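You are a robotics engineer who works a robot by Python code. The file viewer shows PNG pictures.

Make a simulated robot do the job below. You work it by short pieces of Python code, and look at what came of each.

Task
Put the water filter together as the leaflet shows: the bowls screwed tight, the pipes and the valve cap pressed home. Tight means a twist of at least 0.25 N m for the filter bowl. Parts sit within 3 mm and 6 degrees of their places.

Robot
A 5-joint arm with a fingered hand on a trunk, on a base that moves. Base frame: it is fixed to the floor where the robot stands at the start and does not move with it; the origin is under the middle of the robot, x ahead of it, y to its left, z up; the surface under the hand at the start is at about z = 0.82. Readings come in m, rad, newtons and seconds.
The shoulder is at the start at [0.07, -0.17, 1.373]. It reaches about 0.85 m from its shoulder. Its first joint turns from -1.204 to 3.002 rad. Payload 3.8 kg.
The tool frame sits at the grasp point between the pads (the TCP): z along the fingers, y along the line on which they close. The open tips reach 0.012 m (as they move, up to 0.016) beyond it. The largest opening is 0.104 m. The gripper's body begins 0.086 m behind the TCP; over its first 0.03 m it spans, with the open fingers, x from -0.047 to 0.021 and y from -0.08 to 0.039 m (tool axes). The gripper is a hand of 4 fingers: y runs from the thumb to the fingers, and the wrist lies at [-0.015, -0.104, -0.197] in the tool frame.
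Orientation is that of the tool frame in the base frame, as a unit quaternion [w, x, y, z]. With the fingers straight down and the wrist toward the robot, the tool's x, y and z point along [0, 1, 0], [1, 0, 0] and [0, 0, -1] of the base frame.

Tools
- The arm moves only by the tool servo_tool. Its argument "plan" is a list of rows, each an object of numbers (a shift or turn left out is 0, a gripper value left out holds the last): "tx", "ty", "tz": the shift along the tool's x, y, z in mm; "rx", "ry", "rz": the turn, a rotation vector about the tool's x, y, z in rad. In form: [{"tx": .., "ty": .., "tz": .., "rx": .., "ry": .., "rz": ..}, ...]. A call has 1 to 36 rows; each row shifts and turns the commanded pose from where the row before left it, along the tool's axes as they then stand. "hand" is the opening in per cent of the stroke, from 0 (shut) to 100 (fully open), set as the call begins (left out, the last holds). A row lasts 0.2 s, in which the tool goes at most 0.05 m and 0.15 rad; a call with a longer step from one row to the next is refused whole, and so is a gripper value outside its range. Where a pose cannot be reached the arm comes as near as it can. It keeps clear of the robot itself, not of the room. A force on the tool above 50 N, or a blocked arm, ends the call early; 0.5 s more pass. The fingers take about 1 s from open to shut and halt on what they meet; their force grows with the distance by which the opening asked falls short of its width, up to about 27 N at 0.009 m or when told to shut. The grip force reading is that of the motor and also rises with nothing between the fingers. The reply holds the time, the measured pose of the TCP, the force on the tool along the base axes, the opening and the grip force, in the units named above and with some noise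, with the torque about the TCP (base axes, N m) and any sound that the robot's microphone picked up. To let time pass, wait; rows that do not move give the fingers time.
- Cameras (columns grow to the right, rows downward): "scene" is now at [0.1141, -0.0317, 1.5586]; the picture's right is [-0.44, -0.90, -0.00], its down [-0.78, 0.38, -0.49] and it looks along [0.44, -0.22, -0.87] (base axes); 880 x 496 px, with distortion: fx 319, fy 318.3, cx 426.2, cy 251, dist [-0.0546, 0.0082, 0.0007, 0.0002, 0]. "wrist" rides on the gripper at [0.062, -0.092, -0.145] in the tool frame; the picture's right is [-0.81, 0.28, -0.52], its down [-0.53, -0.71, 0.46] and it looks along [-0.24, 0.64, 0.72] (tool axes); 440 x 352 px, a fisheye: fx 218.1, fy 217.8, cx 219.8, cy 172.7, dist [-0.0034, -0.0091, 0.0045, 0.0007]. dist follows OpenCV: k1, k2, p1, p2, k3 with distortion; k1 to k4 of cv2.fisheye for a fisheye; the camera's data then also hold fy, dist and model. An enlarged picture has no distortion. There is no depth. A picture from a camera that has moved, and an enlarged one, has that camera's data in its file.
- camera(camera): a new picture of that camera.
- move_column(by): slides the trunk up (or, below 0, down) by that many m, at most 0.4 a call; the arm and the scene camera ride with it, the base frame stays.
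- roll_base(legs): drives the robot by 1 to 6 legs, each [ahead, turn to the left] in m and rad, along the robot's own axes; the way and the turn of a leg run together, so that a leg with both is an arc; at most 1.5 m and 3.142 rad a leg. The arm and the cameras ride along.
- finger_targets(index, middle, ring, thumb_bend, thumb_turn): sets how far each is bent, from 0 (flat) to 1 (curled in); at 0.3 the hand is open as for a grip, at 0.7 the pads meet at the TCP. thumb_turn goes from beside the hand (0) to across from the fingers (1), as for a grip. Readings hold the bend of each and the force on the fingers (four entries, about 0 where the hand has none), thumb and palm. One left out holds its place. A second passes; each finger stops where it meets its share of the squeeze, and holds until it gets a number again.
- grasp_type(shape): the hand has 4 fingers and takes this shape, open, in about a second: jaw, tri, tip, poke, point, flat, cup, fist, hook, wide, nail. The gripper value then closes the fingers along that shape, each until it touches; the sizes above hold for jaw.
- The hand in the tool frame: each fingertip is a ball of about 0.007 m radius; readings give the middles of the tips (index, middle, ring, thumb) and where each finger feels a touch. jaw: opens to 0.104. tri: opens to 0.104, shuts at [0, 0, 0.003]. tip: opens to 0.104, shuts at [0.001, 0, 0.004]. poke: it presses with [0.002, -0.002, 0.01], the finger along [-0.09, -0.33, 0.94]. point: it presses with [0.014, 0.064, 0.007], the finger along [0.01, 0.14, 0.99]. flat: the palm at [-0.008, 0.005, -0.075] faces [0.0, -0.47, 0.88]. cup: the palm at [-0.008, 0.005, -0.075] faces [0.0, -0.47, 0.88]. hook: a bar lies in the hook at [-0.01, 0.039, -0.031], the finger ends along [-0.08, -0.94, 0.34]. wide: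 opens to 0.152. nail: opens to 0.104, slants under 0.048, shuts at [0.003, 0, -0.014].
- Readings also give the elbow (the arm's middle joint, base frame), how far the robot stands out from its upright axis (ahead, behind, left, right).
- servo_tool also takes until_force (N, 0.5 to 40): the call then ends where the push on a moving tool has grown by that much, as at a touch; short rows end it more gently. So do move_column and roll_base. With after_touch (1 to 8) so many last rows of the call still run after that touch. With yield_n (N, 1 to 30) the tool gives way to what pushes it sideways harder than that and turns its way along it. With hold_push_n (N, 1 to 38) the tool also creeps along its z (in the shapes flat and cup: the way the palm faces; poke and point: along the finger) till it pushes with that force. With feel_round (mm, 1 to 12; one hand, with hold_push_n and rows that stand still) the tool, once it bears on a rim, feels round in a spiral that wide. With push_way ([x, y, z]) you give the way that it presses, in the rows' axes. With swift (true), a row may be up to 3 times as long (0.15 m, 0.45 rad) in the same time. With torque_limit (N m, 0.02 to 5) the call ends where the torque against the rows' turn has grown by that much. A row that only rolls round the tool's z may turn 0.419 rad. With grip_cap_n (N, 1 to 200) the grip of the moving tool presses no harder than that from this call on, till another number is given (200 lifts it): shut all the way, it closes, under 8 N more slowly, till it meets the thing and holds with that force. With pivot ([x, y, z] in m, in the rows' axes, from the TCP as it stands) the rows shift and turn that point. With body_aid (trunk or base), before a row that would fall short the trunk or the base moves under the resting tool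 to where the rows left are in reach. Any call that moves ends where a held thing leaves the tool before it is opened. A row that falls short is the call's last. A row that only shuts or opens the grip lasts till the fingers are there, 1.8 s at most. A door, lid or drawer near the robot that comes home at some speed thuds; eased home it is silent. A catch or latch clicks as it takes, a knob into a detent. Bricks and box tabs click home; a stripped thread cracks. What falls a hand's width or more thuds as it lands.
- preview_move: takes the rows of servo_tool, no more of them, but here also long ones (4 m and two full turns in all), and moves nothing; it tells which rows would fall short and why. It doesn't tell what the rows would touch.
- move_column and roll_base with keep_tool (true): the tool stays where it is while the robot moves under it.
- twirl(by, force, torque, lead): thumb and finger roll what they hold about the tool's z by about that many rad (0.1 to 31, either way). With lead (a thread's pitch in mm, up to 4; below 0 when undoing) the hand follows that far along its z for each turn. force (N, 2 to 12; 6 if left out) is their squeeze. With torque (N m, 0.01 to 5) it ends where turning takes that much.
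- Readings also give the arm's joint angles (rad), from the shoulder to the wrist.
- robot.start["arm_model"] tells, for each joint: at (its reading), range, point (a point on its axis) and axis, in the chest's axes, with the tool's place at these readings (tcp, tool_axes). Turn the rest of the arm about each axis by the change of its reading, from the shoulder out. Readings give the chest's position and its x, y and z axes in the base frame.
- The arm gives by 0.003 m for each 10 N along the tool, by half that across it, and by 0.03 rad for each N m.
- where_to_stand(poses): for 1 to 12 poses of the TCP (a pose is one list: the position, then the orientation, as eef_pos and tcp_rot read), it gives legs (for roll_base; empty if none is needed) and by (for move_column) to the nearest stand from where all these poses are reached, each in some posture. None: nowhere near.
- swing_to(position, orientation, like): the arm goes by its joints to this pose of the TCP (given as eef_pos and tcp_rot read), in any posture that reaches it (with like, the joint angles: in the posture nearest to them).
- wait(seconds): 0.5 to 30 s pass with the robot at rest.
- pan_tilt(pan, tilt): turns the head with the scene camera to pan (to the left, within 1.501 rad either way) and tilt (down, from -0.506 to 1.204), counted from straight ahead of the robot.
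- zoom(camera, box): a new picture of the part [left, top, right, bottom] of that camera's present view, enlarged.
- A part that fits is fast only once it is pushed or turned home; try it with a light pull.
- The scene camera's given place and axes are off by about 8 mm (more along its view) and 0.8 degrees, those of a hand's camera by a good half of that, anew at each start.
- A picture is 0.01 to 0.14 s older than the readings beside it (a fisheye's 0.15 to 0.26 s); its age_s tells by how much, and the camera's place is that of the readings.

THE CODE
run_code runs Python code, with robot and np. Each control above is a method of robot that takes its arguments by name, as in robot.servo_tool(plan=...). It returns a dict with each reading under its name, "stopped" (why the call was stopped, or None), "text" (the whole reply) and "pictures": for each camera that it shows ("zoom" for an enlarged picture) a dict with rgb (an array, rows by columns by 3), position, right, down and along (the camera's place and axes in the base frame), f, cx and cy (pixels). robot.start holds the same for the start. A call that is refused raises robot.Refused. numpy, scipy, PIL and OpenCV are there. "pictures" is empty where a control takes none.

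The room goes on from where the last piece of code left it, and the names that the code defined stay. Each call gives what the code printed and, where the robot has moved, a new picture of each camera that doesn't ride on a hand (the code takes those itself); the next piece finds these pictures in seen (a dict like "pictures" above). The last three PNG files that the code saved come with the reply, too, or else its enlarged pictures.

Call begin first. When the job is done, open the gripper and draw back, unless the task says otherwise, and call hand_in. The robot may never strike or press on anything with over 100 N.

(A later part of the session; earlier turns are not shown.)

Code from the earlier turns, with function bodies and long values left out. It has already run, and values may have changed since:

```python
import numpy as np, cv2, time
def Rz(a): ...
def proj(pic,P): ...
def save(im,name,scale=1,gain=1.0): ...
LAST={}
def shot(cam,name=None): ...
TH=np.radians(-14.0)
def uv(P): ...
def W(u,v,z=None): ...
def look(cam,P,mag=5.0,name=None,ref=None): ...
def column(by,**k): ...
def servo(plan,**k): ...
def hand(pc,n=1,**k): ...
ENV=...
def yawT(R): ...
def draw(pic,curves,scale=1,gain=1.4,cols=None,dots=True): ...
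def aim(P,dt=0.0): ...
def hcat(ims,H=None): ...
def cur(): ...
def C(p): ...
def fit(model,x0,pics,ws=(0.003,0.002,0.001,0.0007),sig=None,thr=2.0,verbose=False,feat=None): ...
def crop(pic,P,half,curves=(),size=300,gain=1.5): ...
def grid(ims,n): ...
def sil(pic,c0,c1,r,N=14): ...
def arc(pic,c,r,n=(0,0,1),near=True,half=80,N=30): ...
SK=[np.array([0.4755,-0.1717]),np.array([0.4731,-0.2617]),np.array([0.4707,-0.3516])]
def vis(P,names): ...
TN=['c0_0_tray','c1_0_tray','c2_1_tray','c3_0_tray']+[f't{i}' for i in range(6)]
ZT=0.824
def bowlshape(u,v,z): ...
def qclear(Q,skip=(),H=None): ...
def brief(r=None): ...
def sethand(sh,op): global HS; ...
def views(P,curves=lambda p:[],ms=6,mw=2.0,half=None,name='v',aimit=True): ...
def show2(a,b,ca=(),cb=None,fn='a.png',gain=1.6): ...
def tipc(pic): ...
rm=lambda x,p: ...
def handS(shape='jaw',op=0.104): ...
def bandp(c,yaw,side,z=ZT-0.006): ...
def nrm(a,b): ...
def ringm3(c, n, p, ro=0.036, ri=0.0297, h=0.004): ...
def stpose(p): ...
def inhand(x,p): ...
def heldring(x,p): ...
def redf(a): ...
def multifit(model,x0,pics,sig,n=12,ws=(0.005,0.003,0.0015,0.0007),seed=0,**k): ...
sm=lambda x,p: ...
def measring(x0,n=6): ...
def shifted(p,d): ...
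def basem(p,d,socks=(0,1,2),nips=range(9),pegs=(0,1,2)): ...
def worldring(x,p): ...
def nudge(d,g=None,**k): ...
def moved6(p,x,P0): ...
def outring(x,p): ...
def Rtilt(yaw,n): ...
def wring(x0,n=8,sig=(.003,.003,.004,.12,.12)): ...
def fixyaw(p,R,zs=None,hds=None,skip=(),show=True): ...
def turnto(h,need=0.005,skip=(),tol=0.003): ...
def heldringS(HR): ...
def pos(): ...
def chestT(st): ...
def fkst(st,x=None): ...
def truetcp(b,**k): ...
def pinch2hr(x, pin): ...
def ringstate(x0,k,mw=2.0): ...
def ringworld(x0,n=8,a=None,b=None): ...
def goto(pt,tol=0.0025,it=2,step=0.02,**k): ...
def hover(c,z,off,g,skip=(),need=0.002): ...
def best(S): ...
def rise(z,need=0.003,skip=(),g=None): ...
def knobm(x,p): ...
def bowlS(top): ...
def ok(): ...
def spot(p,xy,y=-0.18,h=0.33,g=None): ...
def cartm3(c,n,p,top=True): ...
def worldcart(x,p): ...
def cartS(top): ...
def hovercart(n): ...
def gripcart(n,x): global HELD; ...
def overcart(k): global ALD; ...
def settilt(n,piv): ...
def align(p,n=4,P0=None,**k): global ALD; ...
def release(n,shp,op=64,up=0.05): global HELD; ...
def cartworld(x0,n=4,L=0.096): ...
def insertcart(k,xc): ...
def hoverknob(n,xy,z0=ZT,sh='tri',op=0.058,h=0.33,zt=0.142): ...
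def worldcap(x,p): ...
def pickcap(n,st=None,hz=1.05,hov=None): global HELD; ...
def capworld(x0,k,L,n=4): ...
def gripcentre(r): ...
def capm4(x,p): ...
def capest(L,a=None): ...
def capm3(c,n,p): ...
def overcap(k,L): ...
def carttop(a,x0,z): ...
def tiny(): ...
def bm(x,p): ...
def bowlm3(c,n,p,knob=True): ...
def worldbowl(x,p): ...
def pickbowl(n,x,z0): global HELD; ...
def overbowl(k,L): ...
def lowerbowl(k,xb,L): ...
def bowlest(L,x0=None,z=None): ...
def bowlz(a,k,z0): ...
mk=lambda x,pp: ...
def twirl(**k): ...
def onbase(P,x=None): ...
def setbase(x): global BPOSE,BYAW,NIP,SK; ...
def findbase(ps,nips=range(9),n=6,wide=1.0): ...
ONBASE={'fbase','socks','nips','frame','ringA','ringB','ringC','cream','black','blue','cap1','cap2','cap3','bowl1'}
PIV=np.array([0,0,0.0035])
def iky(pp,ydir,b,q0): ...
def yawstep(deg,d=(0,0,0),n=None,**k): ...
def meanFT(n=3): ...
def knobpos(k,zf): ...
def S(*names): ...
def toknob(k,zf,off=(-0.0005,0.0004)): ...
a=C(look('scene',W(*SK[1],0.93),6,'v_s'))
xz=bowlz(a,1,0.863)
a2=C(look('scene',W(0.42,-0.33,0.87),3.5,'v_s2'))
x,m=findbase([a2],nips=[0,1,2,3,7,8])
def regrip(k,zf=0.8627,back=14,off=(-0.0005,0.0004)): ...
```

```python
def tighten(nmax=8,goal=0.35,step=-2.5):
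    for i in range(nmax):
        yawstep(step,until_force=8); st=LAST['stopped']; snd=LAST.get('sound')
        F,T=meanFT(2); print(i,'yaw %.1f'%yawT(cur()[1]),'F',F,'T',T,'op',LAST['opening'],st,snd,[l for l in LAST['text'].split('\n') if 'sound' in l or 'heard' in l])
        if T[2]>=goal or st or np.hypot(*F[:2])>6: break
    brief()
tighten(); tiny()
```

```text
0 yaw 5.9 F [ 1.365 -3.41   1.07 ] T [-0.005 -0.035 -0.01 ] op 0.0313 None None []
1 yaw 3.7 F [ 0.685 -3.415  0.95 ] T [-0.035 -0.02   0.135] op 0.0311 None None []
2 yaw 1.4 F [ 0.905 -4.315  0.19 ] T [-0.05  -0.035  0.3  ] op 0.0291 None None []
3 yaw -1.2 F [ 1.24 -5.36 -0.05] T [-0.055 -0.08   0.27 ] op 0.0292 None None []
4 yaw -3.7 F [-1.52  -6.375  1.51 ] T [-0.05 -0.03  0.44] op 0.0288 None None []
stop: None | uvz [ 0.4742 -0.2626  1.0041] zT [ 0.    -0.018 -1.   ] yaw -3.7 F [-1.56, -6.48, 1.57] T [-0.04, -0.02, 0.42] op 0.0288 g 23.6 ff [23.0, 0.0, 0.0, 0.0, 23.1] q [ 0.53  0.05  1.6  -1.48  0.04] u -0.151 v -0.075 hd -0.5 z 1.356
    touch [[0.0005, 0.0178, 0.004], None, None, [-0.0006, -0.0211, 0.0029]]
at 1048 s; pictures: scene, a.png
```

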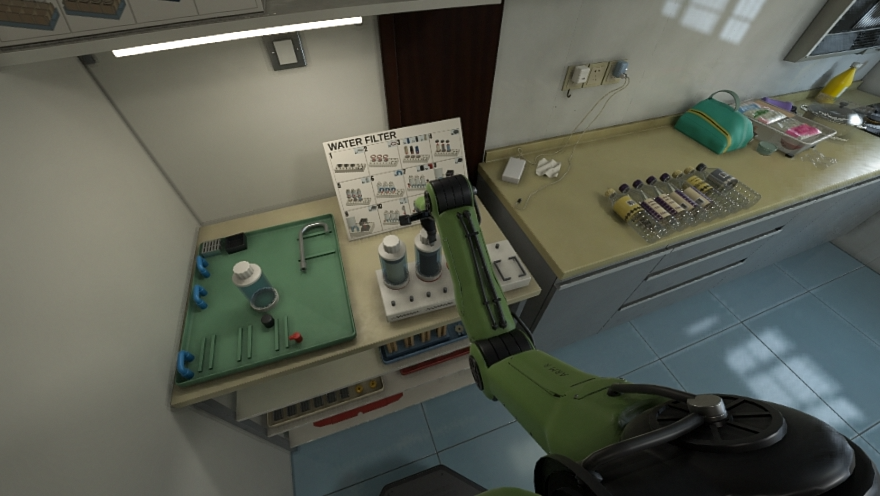

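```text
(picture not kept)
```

```python
hand(50,5); column(0.05); ENV['bowl3']=bowlshape(*SK[1],0.8627)
a2=C(look('scene',W(0.42,-0.33,0.87),3.5,'v_s2')); x,m=findbase([a2],nips=[0,1,2,3,8]); setbase(x)
rise(1.10)
XY=(-0.11,-0.08)
x,im=hoverknob('bowl2',XY,z0=ZT,op=0.052)
save(im,'a.png')
```

```text
base: du 0.9 dv -2.7 mm, yaw -0.55 deg inl 1.00 med 0.06mm
{'hand': [('valve', 0.1108), ('rails', 0.1294), ('table', 0.135)], 'arm': [('bowl1', 0.164), ('fbase', 0.1785)], 'body': [('table', 0.148)]}
stop: None | uvz [0.5481 0.1776 0.995 ] zT [-0.001 -0.002 -1.   ] yaw 31.6 F [-0.4, 0.5, 0.6] T [0.01, 0.0, 0.0] op 0.0505 g 0.2 ff [0.0, 0.0, 0.0, 0.1, 0.0] q [ 0.7   0.05  1.36 -1.42  0.06] u -0.109 v -0.074 hd 36.3 z 1.325
knob [-2.0204 -0.9487] inl 0.49 med 0.24mm
at 1064 s; pictures: scene, a.png
```

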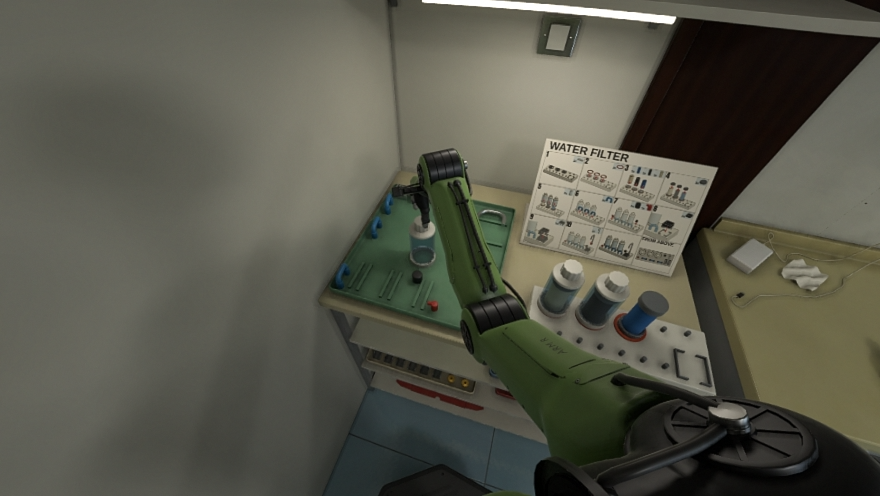

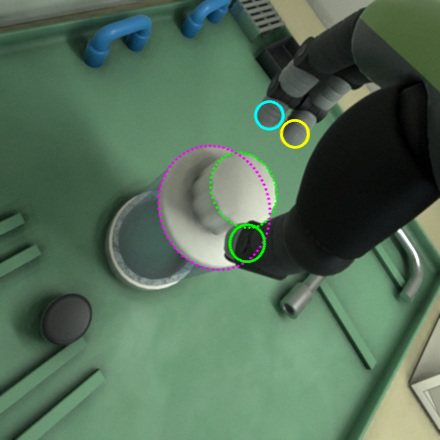

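```python
xk=x.copy()
aim(W(0.76,-0.3,0.95))
ref=shot('scene'); print(proj(C(ref),[W(0.68,-0.08,0.82),W(0.68,-0.5,0.82),W(0.85,-0.08,1.09),W(0.85,-0.5,1.09)]))
a=look('scene',W(0.75,-0.29,0.93),3.6,'leaf'); save(a['rgb'],'a.png')
a=look('scene',W(0.72,-0.19,0.88),6,'leaf1'); save(cv2.resize(a['rgb'],None,fx=1.5,fy=1.5,interpolation=cv2.INTER_CUBIC),'b.png')
a=look('scene',W(0.73,-0.39,0.89),6,'leaf2'); save(cv2.resize(a['rgb'],None,fx=1.5,fy=1.5,interpolation=cv2.INTER_CUBIC),'c.png')
```

```text
[[363.1271 332.9455]
 [491.7177 301.8348]
 [342.8556 226.1885]
 [476.2302 205.045 ]]
at 1065 s; pictures: scene, a.png, b.png, c.png
```

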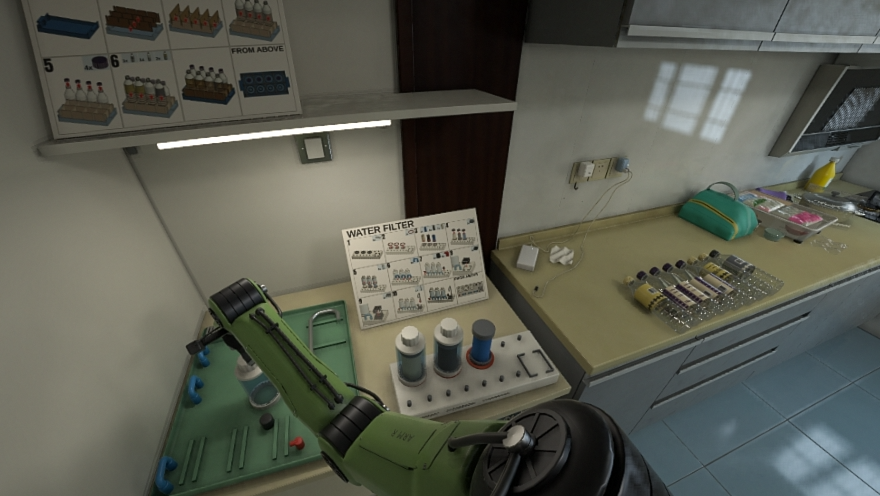

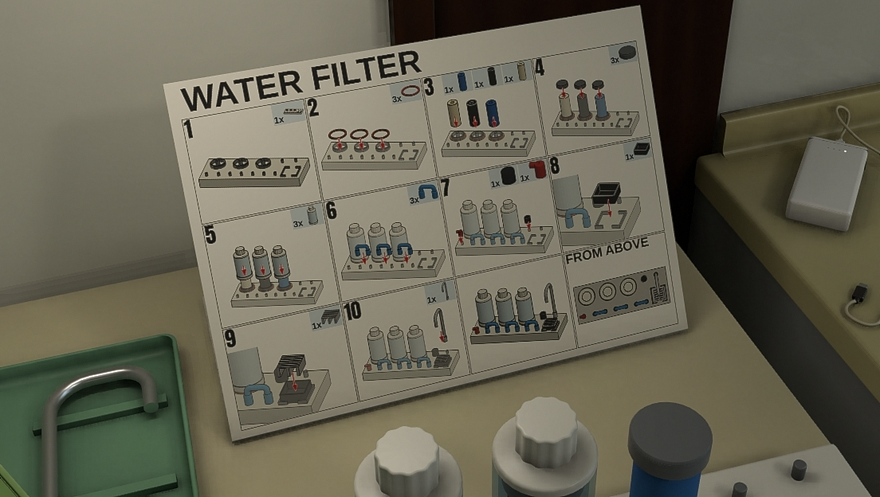

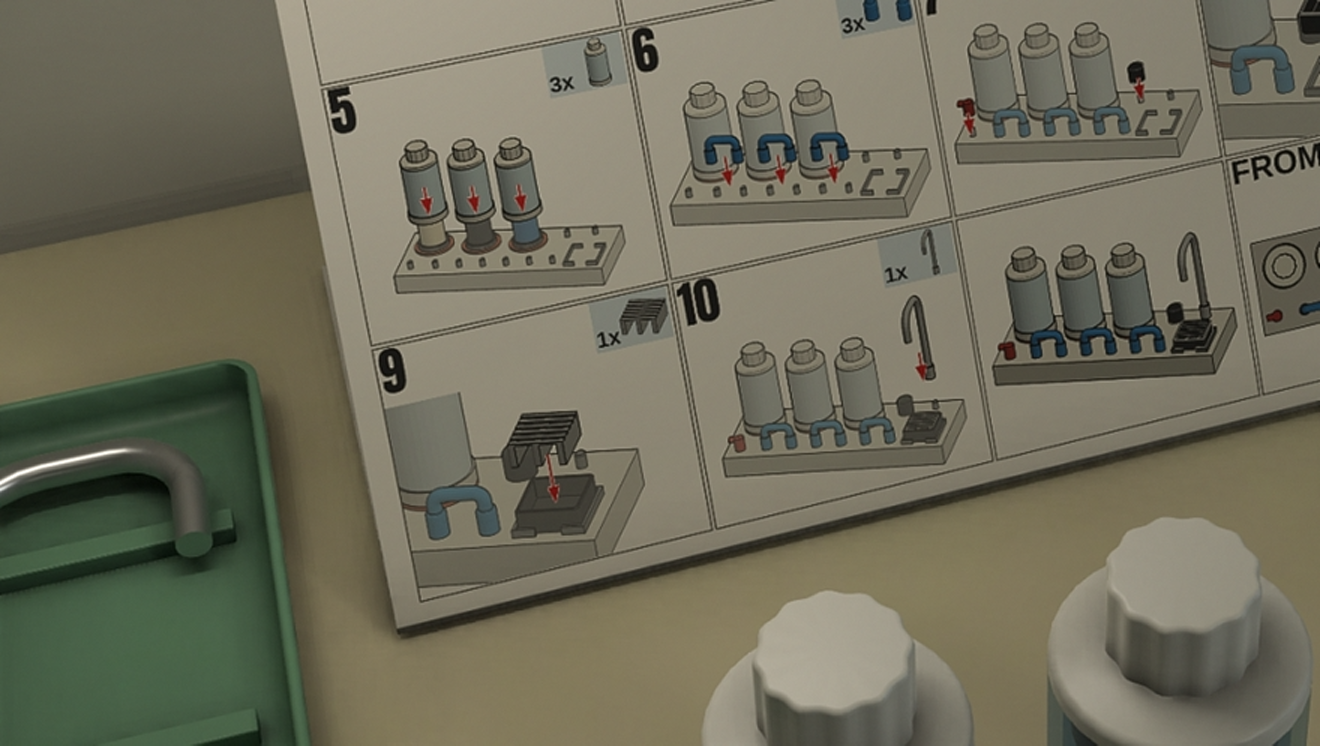

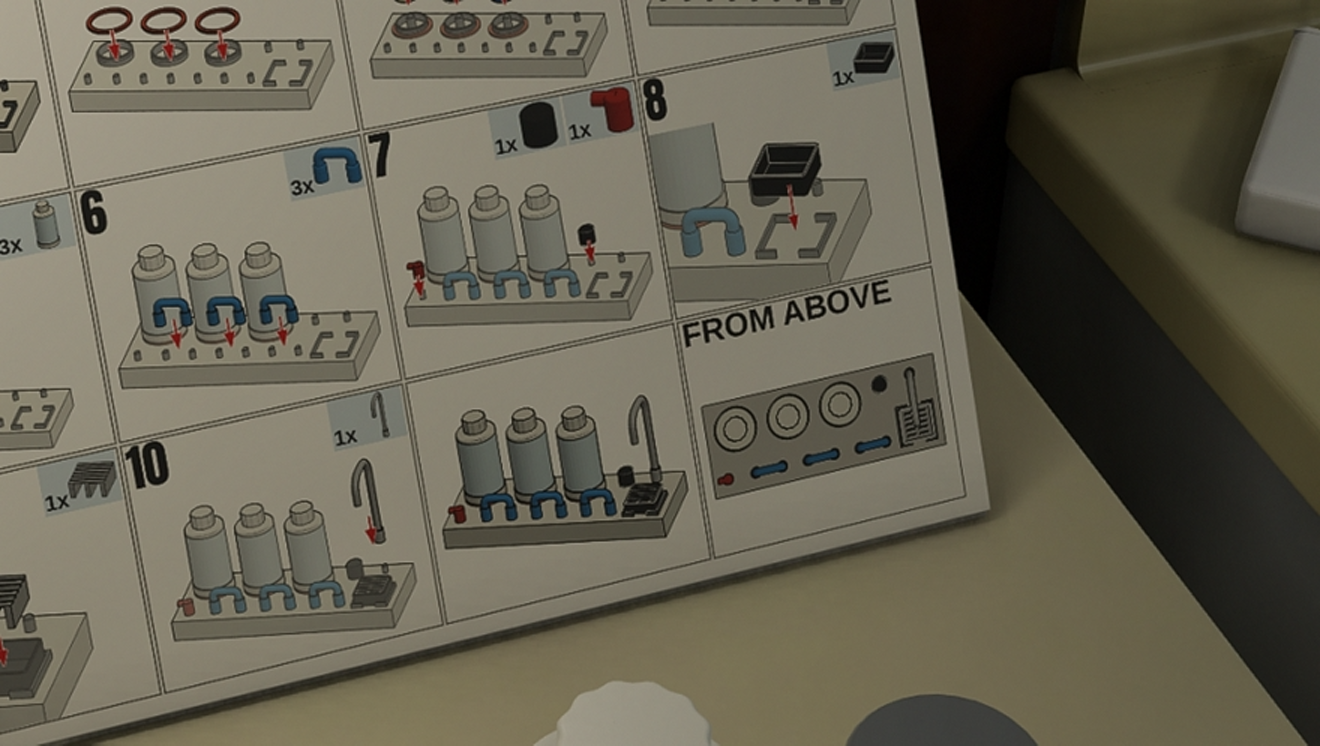

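```python
x=xk+np.array([np.sin(np.radians(31.6)),-np.cos(np.radians(31.6))])*0.0012
L=pickbowl('bowl2',x,ZT); print(L); brief()
XY=(-0.15,-0.08)
xb,im=overbowl(2,L); print((xb[:2]-SK[2])*1000, xb); save(im,'a.png')
```

```text
stop: None | uvz [0.5459 0.1784 0.9662] zT [-0.003 -0.001 -1.   ] yaw 31.7 F [0.33, -0.05, 0.07] T [0.04, 0.05, -0.04] op 0.0309 g 16.0 ff [7.7, 8.3, 0.1, 0.0, 16.0] q [ 0.67  0.04  1.32 -1.34  0.06] u -0.109 v -0.074 hd 36.3 z 1.325
    touch [[0.0077, 0.0186, 0.0043], [-0.0074, 0.0187, 0.0043], None, [0.0011, -0.0187, 0.0029]]
0.14220007999999995
stop: None | uvz [0.5456 0.1791 1.1499] zT [-0.003 -0.001 -1.   ] yaw 31.7 F [0.2, -0.5, -1.1] T [0.0, 0.01, 0.03] op 0.0309 g 16.1 ff [7.9, 8.0, 0.0, 0.0, 15.9] q [ 0.71  0.05  1.38 -1.45  0.06] u -0.110 v -0.074 hd 36.3 z 1.470
    touch [[0.0082, 0.0185, 0.0038], [-0.0068, 0.0189, 0.0039], None, [0.0014, -0.0183, 0.0031]]
stop: None | uvz [ 0.4688 -0.3545  1.126 ] zT [-0.001 -0.004 -1.   ] yaw -12.1 F [0.0, -0.2, 0.3] T [-0.03, -0.04, -0.02] op 0.0295 g 16.4 ff [8.7, 7.2, 0.0, 0.0, 14.7] q [ 0.68  0.04  1.55 -1.58  0.05] u -0.150 v -0.081 hd -8.5 z 1.421
    touch [[0.0077, 0.0193, 0.0041], [-0.0084, 0.0206, 0.0049], None, [-0.0002, -0.0175, 0.0028]]
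knob by touch [ 0.4709 -0.3562] z 0.9838 | scene [ 0.4735 -0.3539 -0.0079 -0.0216] inl 0.94 med 0.11mm
[2.2489 0.7058] [ 0.4735 -0.3539  0.9838 -0.0079 -0.0216]
at 1098 s; pictures: scene, a.png
```

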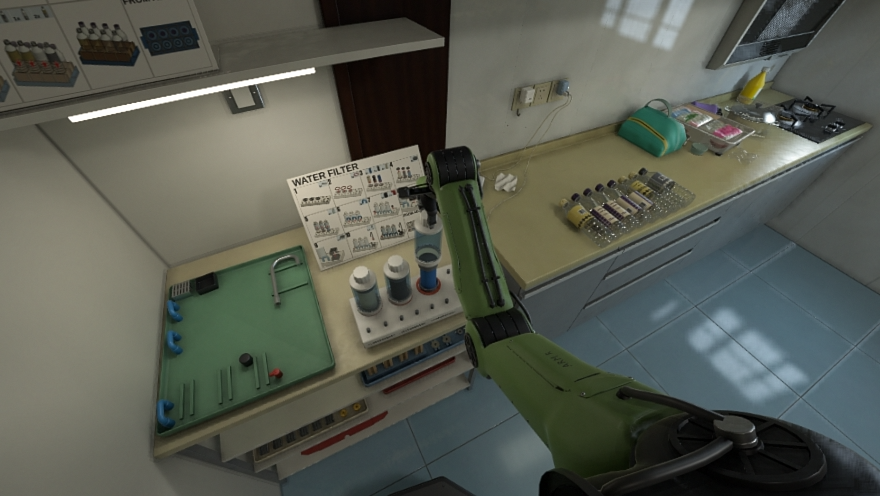

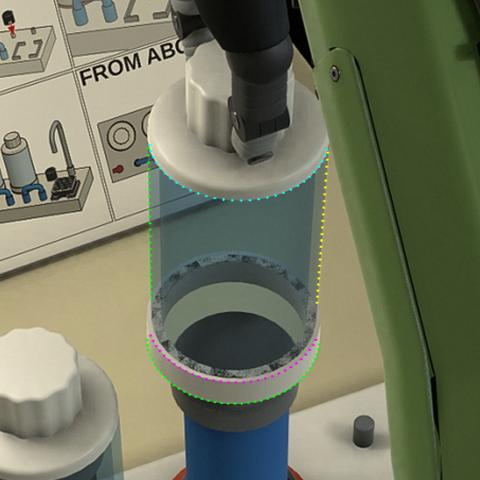

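```python
print(meanFT(1))
xb,im=lowerbowl(2,xb,L); print(xb); print(meanFT(1)); save(im,'a.png')
```

```text
(array([ 0.5 , -0.17, -1.27]), array([-0.02,  0.02, -0.02]))
knob by touch [ 0.4728 -0.3541] z 0.9828 | scene [ 0.4739 -0.3554  0.0061  0.0015] inl 0.93 med 0.11mm
knob by touch [ 0.4706 -0.3512] z 0.9833 | scene [ 0.4707 -0.3542  0.0102  0.0013] inl 0.94 med 0.12mm
stop: None | uvz [ 0.468  -0.3499  1.021 ] zT [-0.009 -0.027 -1.   ] yaw -9.5 F [-0.7, -0.2, -0.9] T [0.01, 0.0, 0.0] op 0.0295 g 15.5 ff [7.9, 7.6, 0.0, 0.0, 14.8] q [ 0.68  0.04  1.54 -1.58 -0.  ] u -0.150 v -0.081 hd -8.5 z 1.318
    touch [[0.0073, 0.0176, 0.0041], [-0.008, 0.0197, 0.0057], None, [-0.0003, -0.0177, 0.0031]]
knob by touch [ 0.4691 -0.3523] z 0.8789 | scene [ 0.4707 -0.3537  0.0069  0.0015] inl 0.94 med 0.10mm
off [-0.5332  0.9206]
[ 0.4707 -0.3537  0.8789  0.0069  0.0015]
(array([ 0.06, -0.47, -1.27]), array([ 0.  ,  0.01, -0.02]))
at 1107 s; pictures: scene, a.png
```

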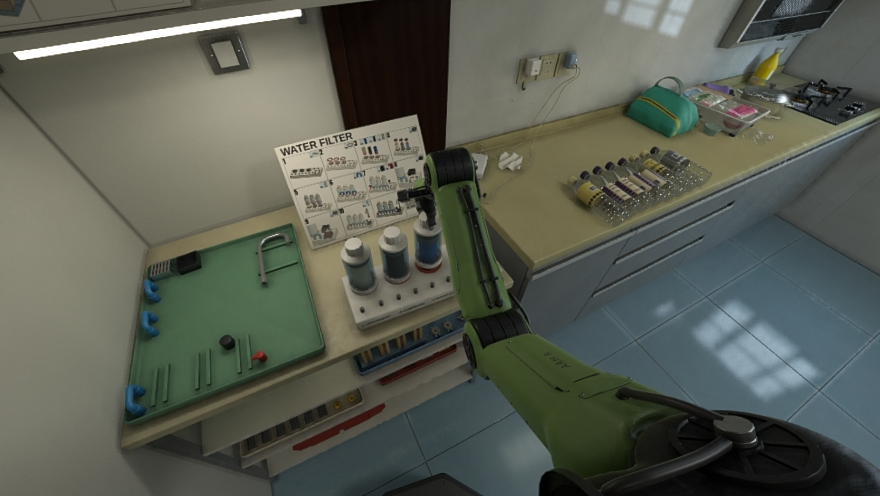

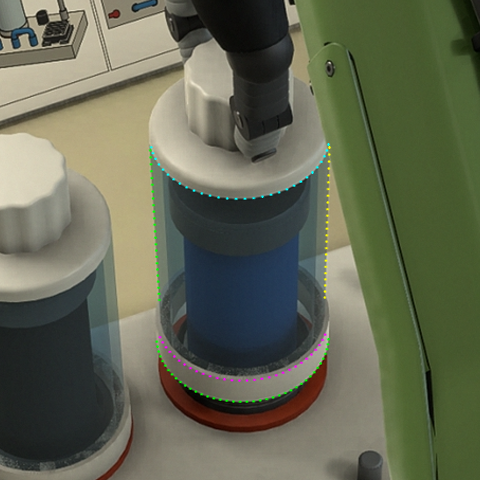

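```python
nudge([0.0004,-0.0009,0])
column(-0.02,until_force=3); brief(); nudge([0,0,-0.0005]); print(meanFT(1)); print('foot',pos()[2]-L)
xb,im=bowlest(L,z=0.8701); print((xb[:2]-SK[2])*1000); save(im,'a.png')
```

```text
stop: the force on the tool changed by as much as was asked; the commanded pose is now the measured one | uvz [ 0.4683 -0.3539  1.0102] zT [-0.01  -0.029 -1.   ] yaw -9.7 F [-1.2, 0.1, -1.7] T [0.03, 0.05, 0.0] op 0.0296 g 16.2 ff [7.7, 7.9, 0.1, 0.1, 14.4] q [ 0.69  0.04  1.54 -1.59 -0.  ] u -0.150 v -0.080 hd -8.5 z 1.303
    touch [[0.0062, 0.019, 0.0029], [-0.0074, 0.0198, 0.0056], None, [-0.0005, -0.0184, 0.0031]]
(array([-0.32,  0.33, -0.39]), array([ 0.  ,  0.01, -0.01]))
foot 0.86789979
knob by touch [ 0.4696 -0.3557] z 0.8701 | scene [ 0.4676 -0.3592  0.0262  0.0334] inl 0.34 med 0.17mm
[-3.6471 -4.6091]
at 1110 s; pictures: scene, a.png
```

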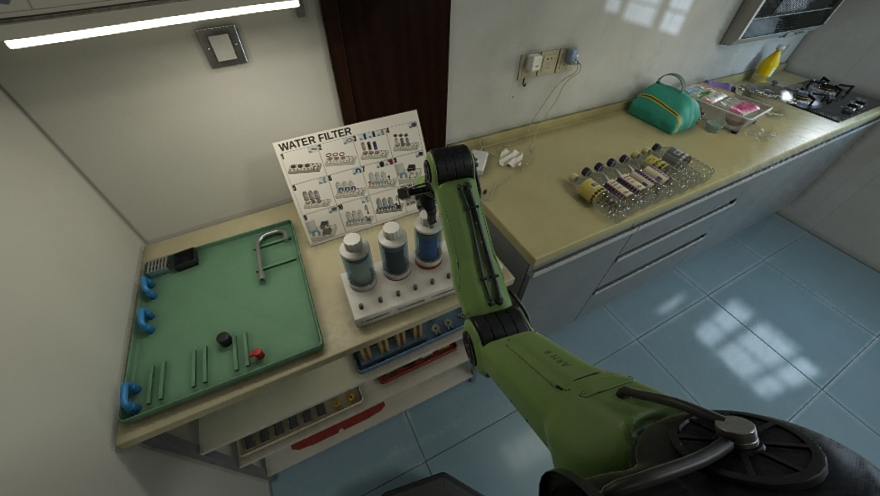

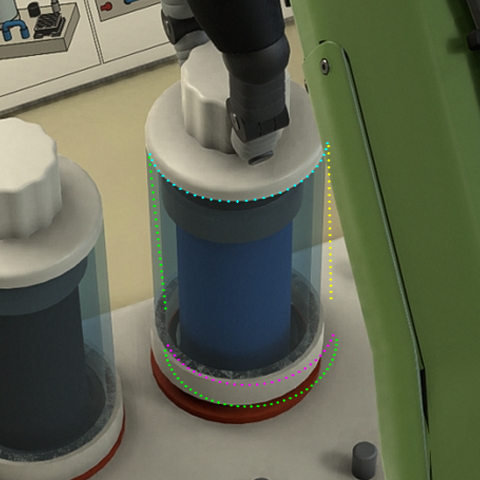

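```python
xb,im=bowlest(L,x0=[*SK[2],0,0],z=0.8701); print((xb[:2]-SK[2])*1000)
ok=np.linalg.norm(xb[:2]-SK[2])<0.0012 and np.hypot(*xb[3:])<0.015
if ok:
    hand(52,4); HELD=np.zeros((0,4)); column(0.05)
    ENV['bowl2']=bowlshape(*SK[2],0.8703); ONBASE.add('bowl2')
    sethand('tip',0.048)
    a=C(look('scene',W(*SK[2],0.93),6,'v_s'))
    xz=bowlz(a,2,0.87); xk=knobpos(2,xz[0]); brief()
    im=hcat([im,crop(a,W(*SK[2],0.93),0.095,worldbowl([*SK[2],*xz],a),480,1.5)])
save(im,'a.png')
```

```text
knob by touch [ 0.4696 -0.3557] z 0.8701 | scene [ 0.4709 -0.3546  0.0017 -0.0007] inl 0.95 med 0.07mm
[-0.3863 -0.0061]
bowl foot z, tilt [ 0.8699  0.0007 -0.0005] inl 0.86 med 0.11mm
knob [0.2021 1.3301] inl 0.65 med 0.21mm
stop: None | uvz [ 0.4687 -0.3533  1.0606] zT [-0.009 -0.03  -1.   ] yaw -9.7 F [-0.22, -0.13, 0.03] T [-0.02, 0.0, -0.03] op 0.048 g 0.0 ff [0.0, 0.1, 0.1, 0.0, 0.0] q [ 0.68  0.04  1.54 -1.58 -0.  ] u -0.151 v -0.081 hd -8.5 z 1.355
at 1116 s; pictures: scene, a.png
```

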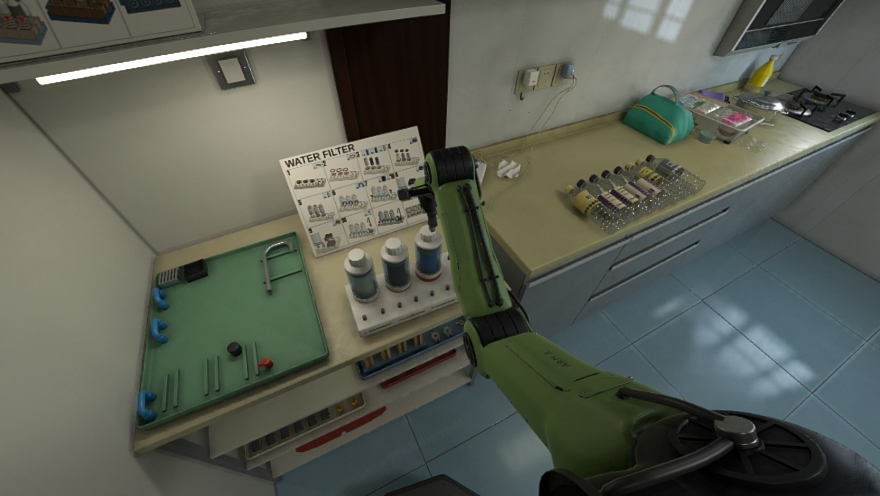

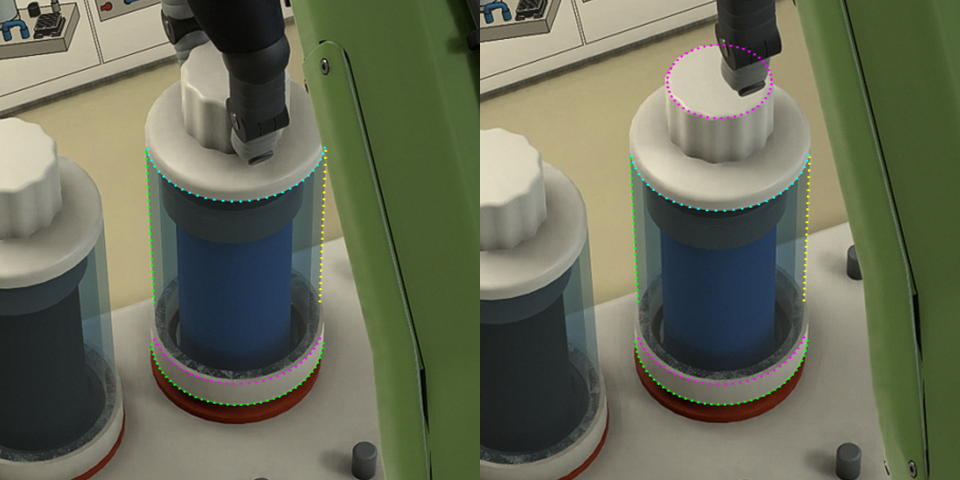

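```python
toknob(2,0.870)
r=twirl(by=8,force=8,torque=0.12,lead=3)
a=C(look('scene',W(*SK[2],0.93),6,'v_s')); xz=bowlz(a,2,0.866)
if not r['stopped'] and xz[0]<0.868:
    r=twirl(by=8,force=8,torque=0.10,lead=3)
    a=C(look('scene',W(*SK[2],0.93),6,'v_s')); xz=bowlz(a,2,0.863)
a2=C(look('scene',W(0.42,-0.30,0.87),3.5,'v_s2')); x,m=findbase([a2],nips=[0,1,2,3,4,5])
save(hcat([crop(a,W(*SK[2],0.93),0.095,worldbowl([*SK[2],*xz],a),480,1.5),draw(a2,m(x,a2),1,1.5)],480),'a.png')
```

```text
stop: None | uvz [ 0.4695 -0.3535  1.011 ] zT [ 0.  0. -1.] yaw -12.5 F [0.4, 0.8, -0.1] T [-0.01, 0.0, -0.01] op 0.048 g 0.1 ff [0.1, 0.1, 0.0, 0.0, 0.0] q [ 0.61  0.04  1.48 -1.45  0.06] u -0.151 v -0.081 hd -8.5 z 1.355
['mean force: [0.92, -0.23, -0.01]', 'fingers rolled: 8.011', 'strokes: 14']
stop: None | uvz [ 0.4698 -0.3538  1.0082] zT [ 0.  0. -1.] yaw -12.5 F [0.92, -0.23, -0.01] T [0.0, 0.0, -0.02] op 0.0381 g 0.1 ff [0.0, 0.1, 0.1, 0.1, 0.1] q [ 0.61  0.04  1.48 -1.44  0.06] u -0.151 v -0.081 hd -8.5 z 1.355
    fingers rolled 8.011
    strokes 14
bowl foot z, tilt [ 0.8652  0.0014 -0.0006] inl 0.79 med 0.09mm
['mean force: [-1.14, 0.43, 0.11]', 'fingers rolled: 6.144', 'strokes: 9']
stop: the twist at the wrist rose to the torque asked for | uvz [ 0.4696 -0.3539  1.0065] zT [ 0.003  0.    -1.   ] yaw -12.5 F [-1.14, 0.43, 0.11] T [0.05, 0.04, 0.02] op 0.0438 g 0.0 ff [0.0, 0.0, 0.0, 0.0, 0.1] q [ 0.61  0.04  1.47 -1.43  0.06] u -0.152 v -0.080 hd -8.5 z 1.355
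    fingers rolled 6.144
    strokes 9
bowl foot z, tilt [ 0.8627 -0.0003 -0.0003] inl 0.80 med 0.10mm
base: du 0.9 dv -2.6 mm, yaw -0.56 deg inl 1.00 med 0.05mm
at 1170 s; pictures: scene, a.png
```

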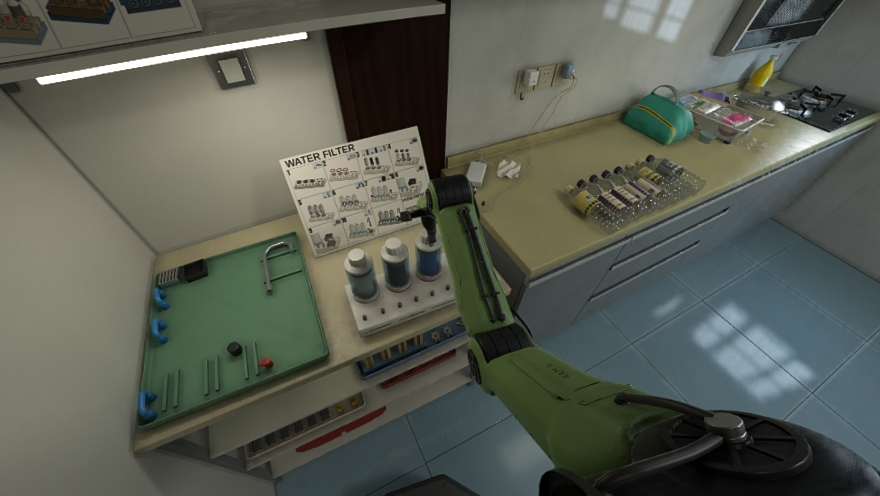

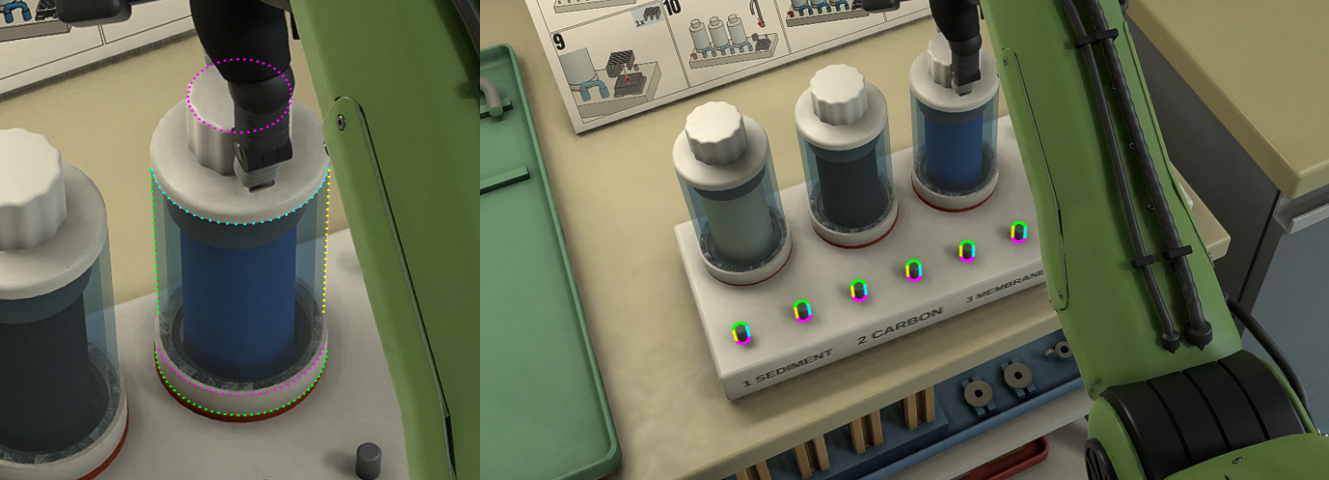

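```python
regrip(2,off=(-0.0005,-0.0003)); tighten(); tiny()
```

```text
stop: None | uvz [ 0.4709 -0.3548  1.0043] zT [ 0.003 -0.167 -0.986] yaw 1.7 F [-0.42, 0.57, 0.2] T [-0.02, 0.02, 0.02] op 0.0513 g 0.0 ff [0.0, 0.1, 0.1, 0.0, 0.0] q [ 0.6   0.03  1.47 -1.41 -0.24] u -0.151 v -0.081 hd -8.5 z 1.355
stop: None | uvz [ 0.4708 -0.3546  1.004 ] zT [ 0.003 -0.165 -0.986] yaw 1.7 F [0.17, -0.77, 0.24] T [0.0, 0.06, 0.05] op 0.0312 g 24.2 ff [23.1, 0.0, 0.0, 0.0, 23.9] q [ 0.61  0.02  1.47 -1.41 -0.24] u -0.151 v -0.081 hd -8.5 z 1.355
    touch [[-0.0001, 0.0183, 0.0043], None, None, [-0.0005, -0.02, 0.0025]]
(array([-0.51 , -0.055, -0.075]), array([-0.005,  0.04 ,  0.045])) zero [ 0.1   -0.21  -0.195] [ 0.   -0.02 -0.01]
0 yaw -1.1 F [-0.82  -1.485  0.565] T [-0.02   0.025 -0.025] op 0.0325 None None []
1 yaw -3.3 F [-1.59  -3.185  0.37 ] T [ 0.005 -0.01   0.23 ] op 0.0309 None None []
2 yaw -5.6 F [-1.77 -3.81  0.2 ] T [-0.015  0.01   0.335] op 0.0307 None None []
3 yaw -7.4 F [-3.43 -4.37  0.76] T [-0.015  0.06   0.48 ] op 0.0298 None None []
stop: None | uvz [ 0.4698 -0.3555  1.0025] zT [-0.008 -0.051 -0.999] yaw -7.4 F [-3.51, -4.16, 1.02] T [0.01, 0.1, 0.49] op 0.0298 g 24.1 ff [22.8, 0.1, 0.0, 0.0, 24.6] q [ 0.61  0.03  1.45 -1.42 -0.04] u -0.151 v -0.082 hd -8.5 z 1.355
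    touch [[-0.0005, 0.019, 0.0049], None, None, [-0.0012, -0.0196, 0.0026]]
at 1187 s; pictures: scene, a.png
```

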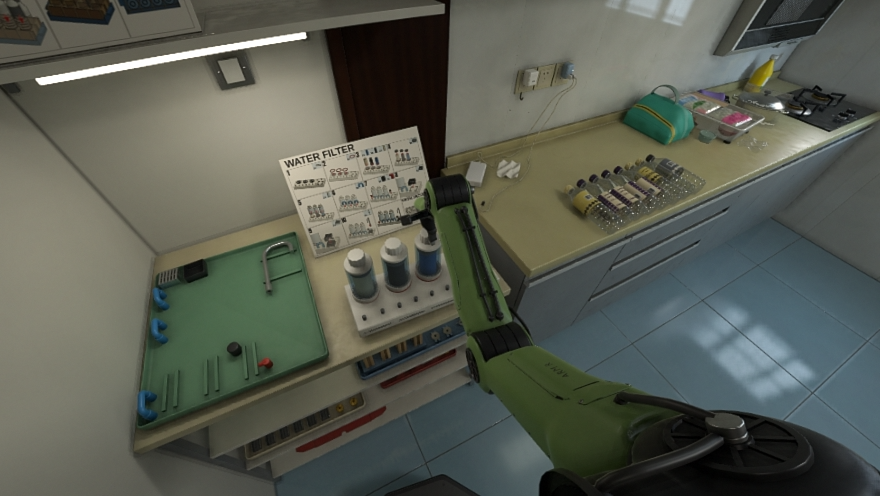

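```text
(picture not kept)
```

```python
hand(50,5); column(0.05); ENV['bowl2']=bowlshape(*SK[2],0.8627)
a2=C(look('scene',W(0.42,-0.30,0.87),3.5,'v_s2')); x,m=findbase([a2],nips=[0,1,2,3,4,5]); setbase(x)
rise(1.12); brief()
aim(W(0.58,0.3,0.84))
ims=[]
for n,P in (('p1',(0.717,0.352,0.848)),('p2',(0.606,0.347,0.848)),('p3',(0.412,0.36,0.848))):
    a=C(look('scene',W(*P),6,'t5_'+n)); ims.append(crop(a,W(*P),0.055,(),440,2.0))
save(hcat(ims),'a.png')
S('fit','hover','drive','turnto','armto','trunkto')
```

```text
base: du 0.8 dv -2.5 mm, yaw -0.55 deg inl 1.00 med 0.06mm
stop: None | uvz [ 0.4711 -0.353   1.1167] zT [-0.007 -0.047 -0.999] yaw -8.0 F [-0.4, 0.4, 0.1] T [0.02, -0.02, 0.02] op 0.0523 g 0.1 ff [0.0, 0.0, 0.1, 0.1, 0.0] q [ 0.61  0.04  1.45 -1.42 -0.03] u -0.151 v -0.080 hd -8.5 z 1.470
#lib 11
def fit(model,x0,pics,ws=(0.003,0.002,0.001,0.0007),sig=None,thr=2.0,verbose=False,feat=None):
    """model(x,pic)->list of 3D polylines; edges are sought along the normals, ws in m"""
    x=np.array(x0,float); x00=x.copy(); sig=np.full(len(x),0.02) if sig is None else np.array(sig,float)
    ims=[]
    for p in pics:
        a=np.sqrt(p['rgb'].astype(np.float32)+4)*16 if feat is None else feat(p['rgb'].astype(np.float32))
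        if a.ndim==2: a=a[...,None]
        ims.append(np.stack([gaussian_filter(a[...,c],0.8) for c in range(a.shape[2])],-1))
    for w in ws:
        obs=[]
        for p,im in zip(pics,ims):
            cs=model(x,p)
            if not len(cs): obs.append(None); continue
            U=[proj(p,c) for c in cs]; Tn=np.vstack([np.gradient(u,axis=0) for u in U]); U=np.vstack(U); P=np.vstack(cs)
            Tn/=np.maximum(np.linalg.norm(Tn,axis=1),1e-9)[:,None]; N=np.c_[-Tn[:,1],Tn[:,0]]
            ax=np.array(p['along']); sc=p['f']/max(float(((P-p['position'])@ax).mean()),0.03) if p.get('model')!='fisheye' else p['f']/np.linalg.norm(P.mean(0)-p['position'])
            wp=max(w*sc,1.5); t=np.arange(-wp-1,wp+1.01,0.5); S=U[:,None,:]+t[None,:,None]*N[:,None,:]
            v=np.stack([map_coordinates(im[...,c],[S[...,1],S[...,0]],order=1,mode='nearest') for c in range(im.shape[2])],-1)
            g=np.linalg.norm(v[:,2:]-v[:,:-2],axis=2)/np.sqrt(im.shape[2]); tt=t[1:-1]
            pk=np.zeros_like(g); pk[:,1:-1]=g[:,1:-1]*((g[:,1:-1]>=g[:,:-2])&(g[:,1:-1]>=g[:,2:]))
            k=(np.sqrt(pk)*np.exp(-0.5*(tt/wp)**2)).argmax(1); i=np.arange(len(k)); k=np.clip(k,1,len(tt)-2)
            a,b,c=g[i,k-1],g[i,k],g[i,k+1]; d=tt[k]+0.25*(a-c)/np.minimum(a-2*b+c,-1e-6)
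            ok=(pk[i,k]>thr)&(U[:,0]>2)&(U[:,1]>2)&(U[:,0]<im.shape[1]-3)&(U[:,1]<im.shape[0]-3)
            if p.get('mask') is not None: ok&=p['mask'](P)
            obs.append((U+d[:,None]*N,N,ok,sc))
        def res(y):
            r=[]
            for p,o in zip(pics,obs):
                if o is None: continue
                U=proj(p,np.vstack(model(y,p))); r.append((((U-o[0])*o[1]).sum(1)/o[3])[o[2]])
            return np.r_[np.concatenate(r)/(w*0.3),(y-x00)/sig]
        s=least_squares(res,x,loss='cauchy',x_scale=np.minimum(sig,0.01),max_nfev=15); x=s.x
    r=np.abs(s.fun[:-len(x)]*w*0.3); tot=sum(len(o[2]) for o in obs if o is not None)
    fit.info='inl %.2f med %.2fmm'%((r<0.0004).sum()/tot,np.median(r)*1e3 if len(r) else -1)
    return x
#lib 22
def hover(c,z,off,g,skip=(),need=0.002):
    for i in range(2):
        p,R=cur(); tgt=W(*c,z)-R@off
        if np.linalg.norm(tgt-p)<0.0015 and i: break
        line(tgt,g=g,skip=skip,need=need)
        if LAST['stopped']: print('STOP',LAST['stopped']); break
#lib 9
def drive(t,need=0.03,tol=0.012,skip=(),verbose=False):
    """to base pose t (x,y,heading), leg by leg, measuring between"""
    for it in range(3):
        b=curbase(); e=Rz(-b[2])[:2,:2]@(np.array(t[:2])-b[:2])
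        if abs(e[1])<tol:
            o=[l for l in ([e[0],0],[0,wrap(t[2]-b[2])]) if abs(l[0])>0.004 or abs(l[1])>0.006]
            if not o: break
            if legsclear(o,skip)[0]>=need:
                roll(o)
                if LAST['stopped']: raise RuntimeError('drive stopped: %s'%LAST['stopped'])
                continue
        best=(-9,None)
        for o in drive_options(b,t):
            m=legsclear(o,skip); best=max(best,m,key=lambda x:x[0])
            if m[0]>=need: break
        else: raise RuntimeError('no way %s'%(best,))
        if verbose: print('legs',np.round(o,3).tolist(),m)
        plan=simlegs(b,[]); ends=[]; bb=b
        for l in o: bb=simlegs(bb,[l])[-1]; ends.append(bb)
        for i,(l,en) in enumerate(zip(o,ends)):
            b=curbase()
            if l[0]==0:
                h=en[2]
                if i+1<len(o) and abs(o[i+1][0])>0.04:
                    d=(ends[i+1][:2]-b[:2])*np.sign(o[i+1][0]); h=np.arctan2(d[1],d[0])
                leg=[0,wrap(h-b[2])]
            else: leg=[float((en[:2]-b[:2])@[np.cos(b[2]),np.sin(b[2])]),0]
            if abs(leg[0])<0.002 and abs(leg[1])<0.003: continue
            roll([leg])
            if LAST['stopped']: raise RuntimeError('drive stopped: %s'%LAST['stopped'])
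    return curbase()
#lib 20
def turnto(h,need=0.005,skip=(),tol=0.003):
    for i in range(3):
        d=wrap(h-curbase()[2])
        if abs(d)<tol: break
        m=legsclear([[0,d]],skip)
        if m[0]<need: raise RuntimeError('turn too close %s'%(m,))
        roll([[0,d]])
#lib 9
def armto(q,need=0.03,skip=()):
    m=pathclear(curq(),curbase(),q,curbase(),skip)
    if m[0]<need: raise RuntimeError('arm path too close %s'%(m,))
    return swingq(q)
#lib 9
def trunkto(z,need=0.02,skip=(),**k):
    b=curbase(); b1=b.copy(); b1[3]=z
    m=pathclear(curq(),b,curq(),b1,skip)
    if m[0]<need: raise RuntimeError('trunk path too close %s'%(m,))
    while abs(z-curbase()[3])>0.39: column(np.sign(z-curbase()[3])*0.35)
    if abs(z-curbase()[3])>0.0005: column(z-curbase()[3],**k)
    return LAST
at 1194 s; pictures: scene, a.png
```

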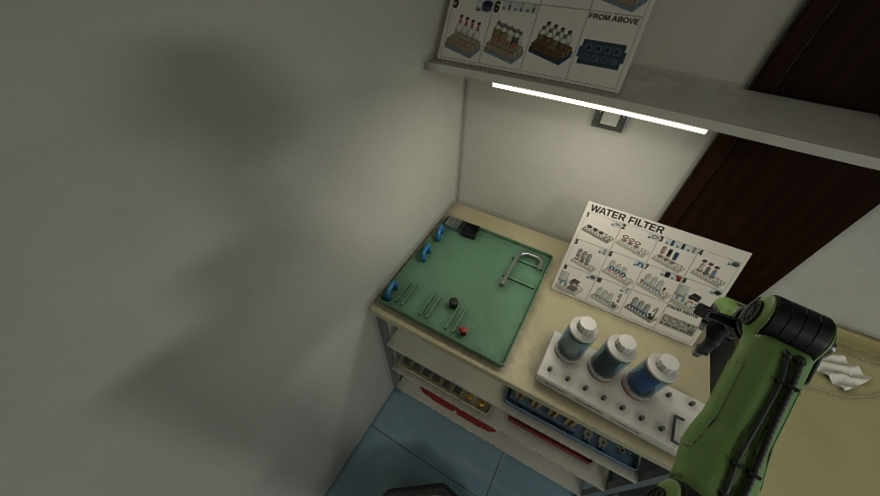

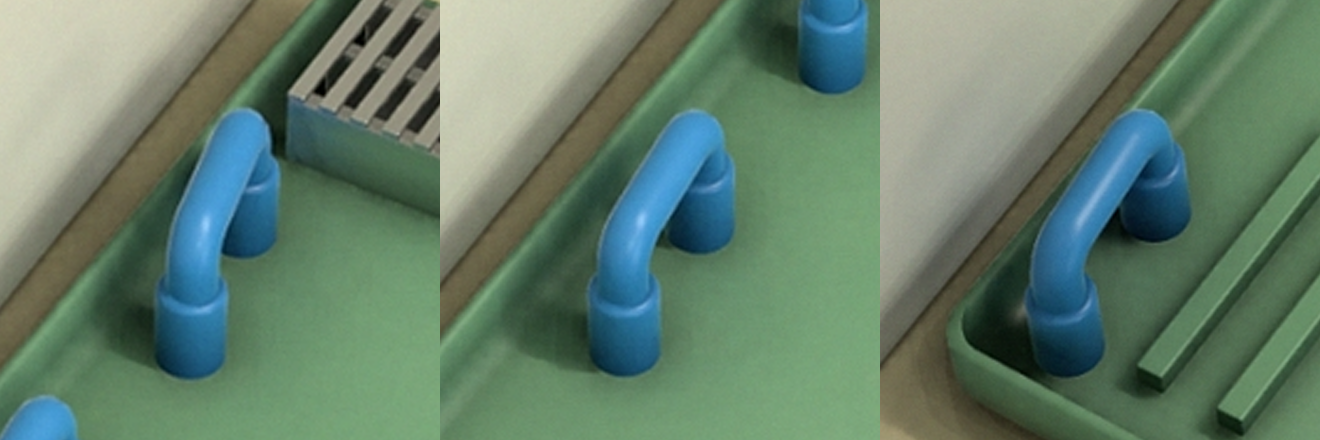

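```python
open('/workdir/lib38.py','w').write('''
def pipem3(c,Rm,p,d,arcs=True):
    """c: middle between the feet (underside), Rm columns: long axis, cross, up; d=(rs,hs,rt,hb)"""
    rs,hs,rt,hb=d; e,n=Rm[:,0],Rm[:,2]; o=[]
    for s in (1,-1):
        f=c+s*0.0225*e
        o+=sil(p,f+n*0.002,f+n*(hs-0.003),rs,12)+[arc(p,f,rs,n,True,80,20)]
    o+=sil(p,c+n*hb-e*0.011,c+n*hb+e*0.011,rt,14)
    return o
def pipew(x,p,d=None,z=None):
    return pipem3(W(x[0],x[1],ZT if z is None else z),Rz(TH+x[2]),p,PD if d is None else d)
''')
exec(open('/workdir/lib38.py').read())
print(TN)
P0={'pipe1':[0.7175,0.3525,np.arctan2(0.009,0.045)],'pipe2':[0.6065,0.3468,np.arctan2(0.0045,0.045)],'pipe3':[0.4122,0.3595,np.arctan2(0.003,0.0445)]}
PD=np.array([0.0093,0.024,0.007,0.041])
ims=[];PP={}
for n,k in (('pipe1','p1'),('pipe2','p2'),('pipe3','p3')):
    P=W(*P0[n][:2],0.845); vs=vis(P,TN); print(n,vs if not len(vs) or isinstance(vs[0],str) else len(vs))
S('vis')
tiny()
```

```text
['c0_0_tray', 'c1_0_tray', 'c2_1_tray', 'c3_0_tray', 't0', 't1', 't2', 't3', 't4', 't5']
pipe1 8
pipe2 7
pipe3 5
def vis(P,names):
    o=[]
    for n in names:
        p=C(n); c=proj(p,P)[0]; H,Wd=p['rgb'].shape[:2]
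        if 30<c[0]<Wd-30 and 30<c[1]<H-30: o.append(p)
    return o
at 1194 s; pictures: a.png
```

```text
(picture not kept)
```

```python
bluef=lambda a:(a[...,2]-a[...,1])*2.0
ims=[]
for n,k in (('pipe1','p1'),('pipe2','p2'),('pipe3','p3')):
    P=W(*P0[n][:2],0.845); vs=vis(P,TN)+[C('t5_'+k)]
    m=lambda x,p:pipew(x[:3],p,x[3:])
    x=multifit(m,np.r_[P0[n],PD],vs,[.001,.001,.03,.0004,.001,.0004,.001],n=3,ws=(0.002,0.001,0.0006)); print(n,x,np.degrees(x[2]),fit.info); PP[n]=x
    ims+=[crop(p,P,0.045,m(x,p),300,2.0) for p in (vs[0],vs[2],vs[-2],vs[-1])]
save(grid(ims,4),'a.png')
```

```text
pipe1 [0.7158 0.3521 0.2123 0.009  0.0236 0.0067 0.0398] 12.1638728582937 inl 0.73 med 0.19mm
pipe2 [0.605  0.3465 0.1047 0.0089 0.024  0.0066 0.0398] 5.999196442613297 inl 0.73 med 0.20mm
pipe3 [0.4117 0.3587 0.0965 0.009  0.024  0.0065 0.0396] 5.530010270952628 inl 0.83 med 0.18mm
at 1194 s; pictures: a.png
```

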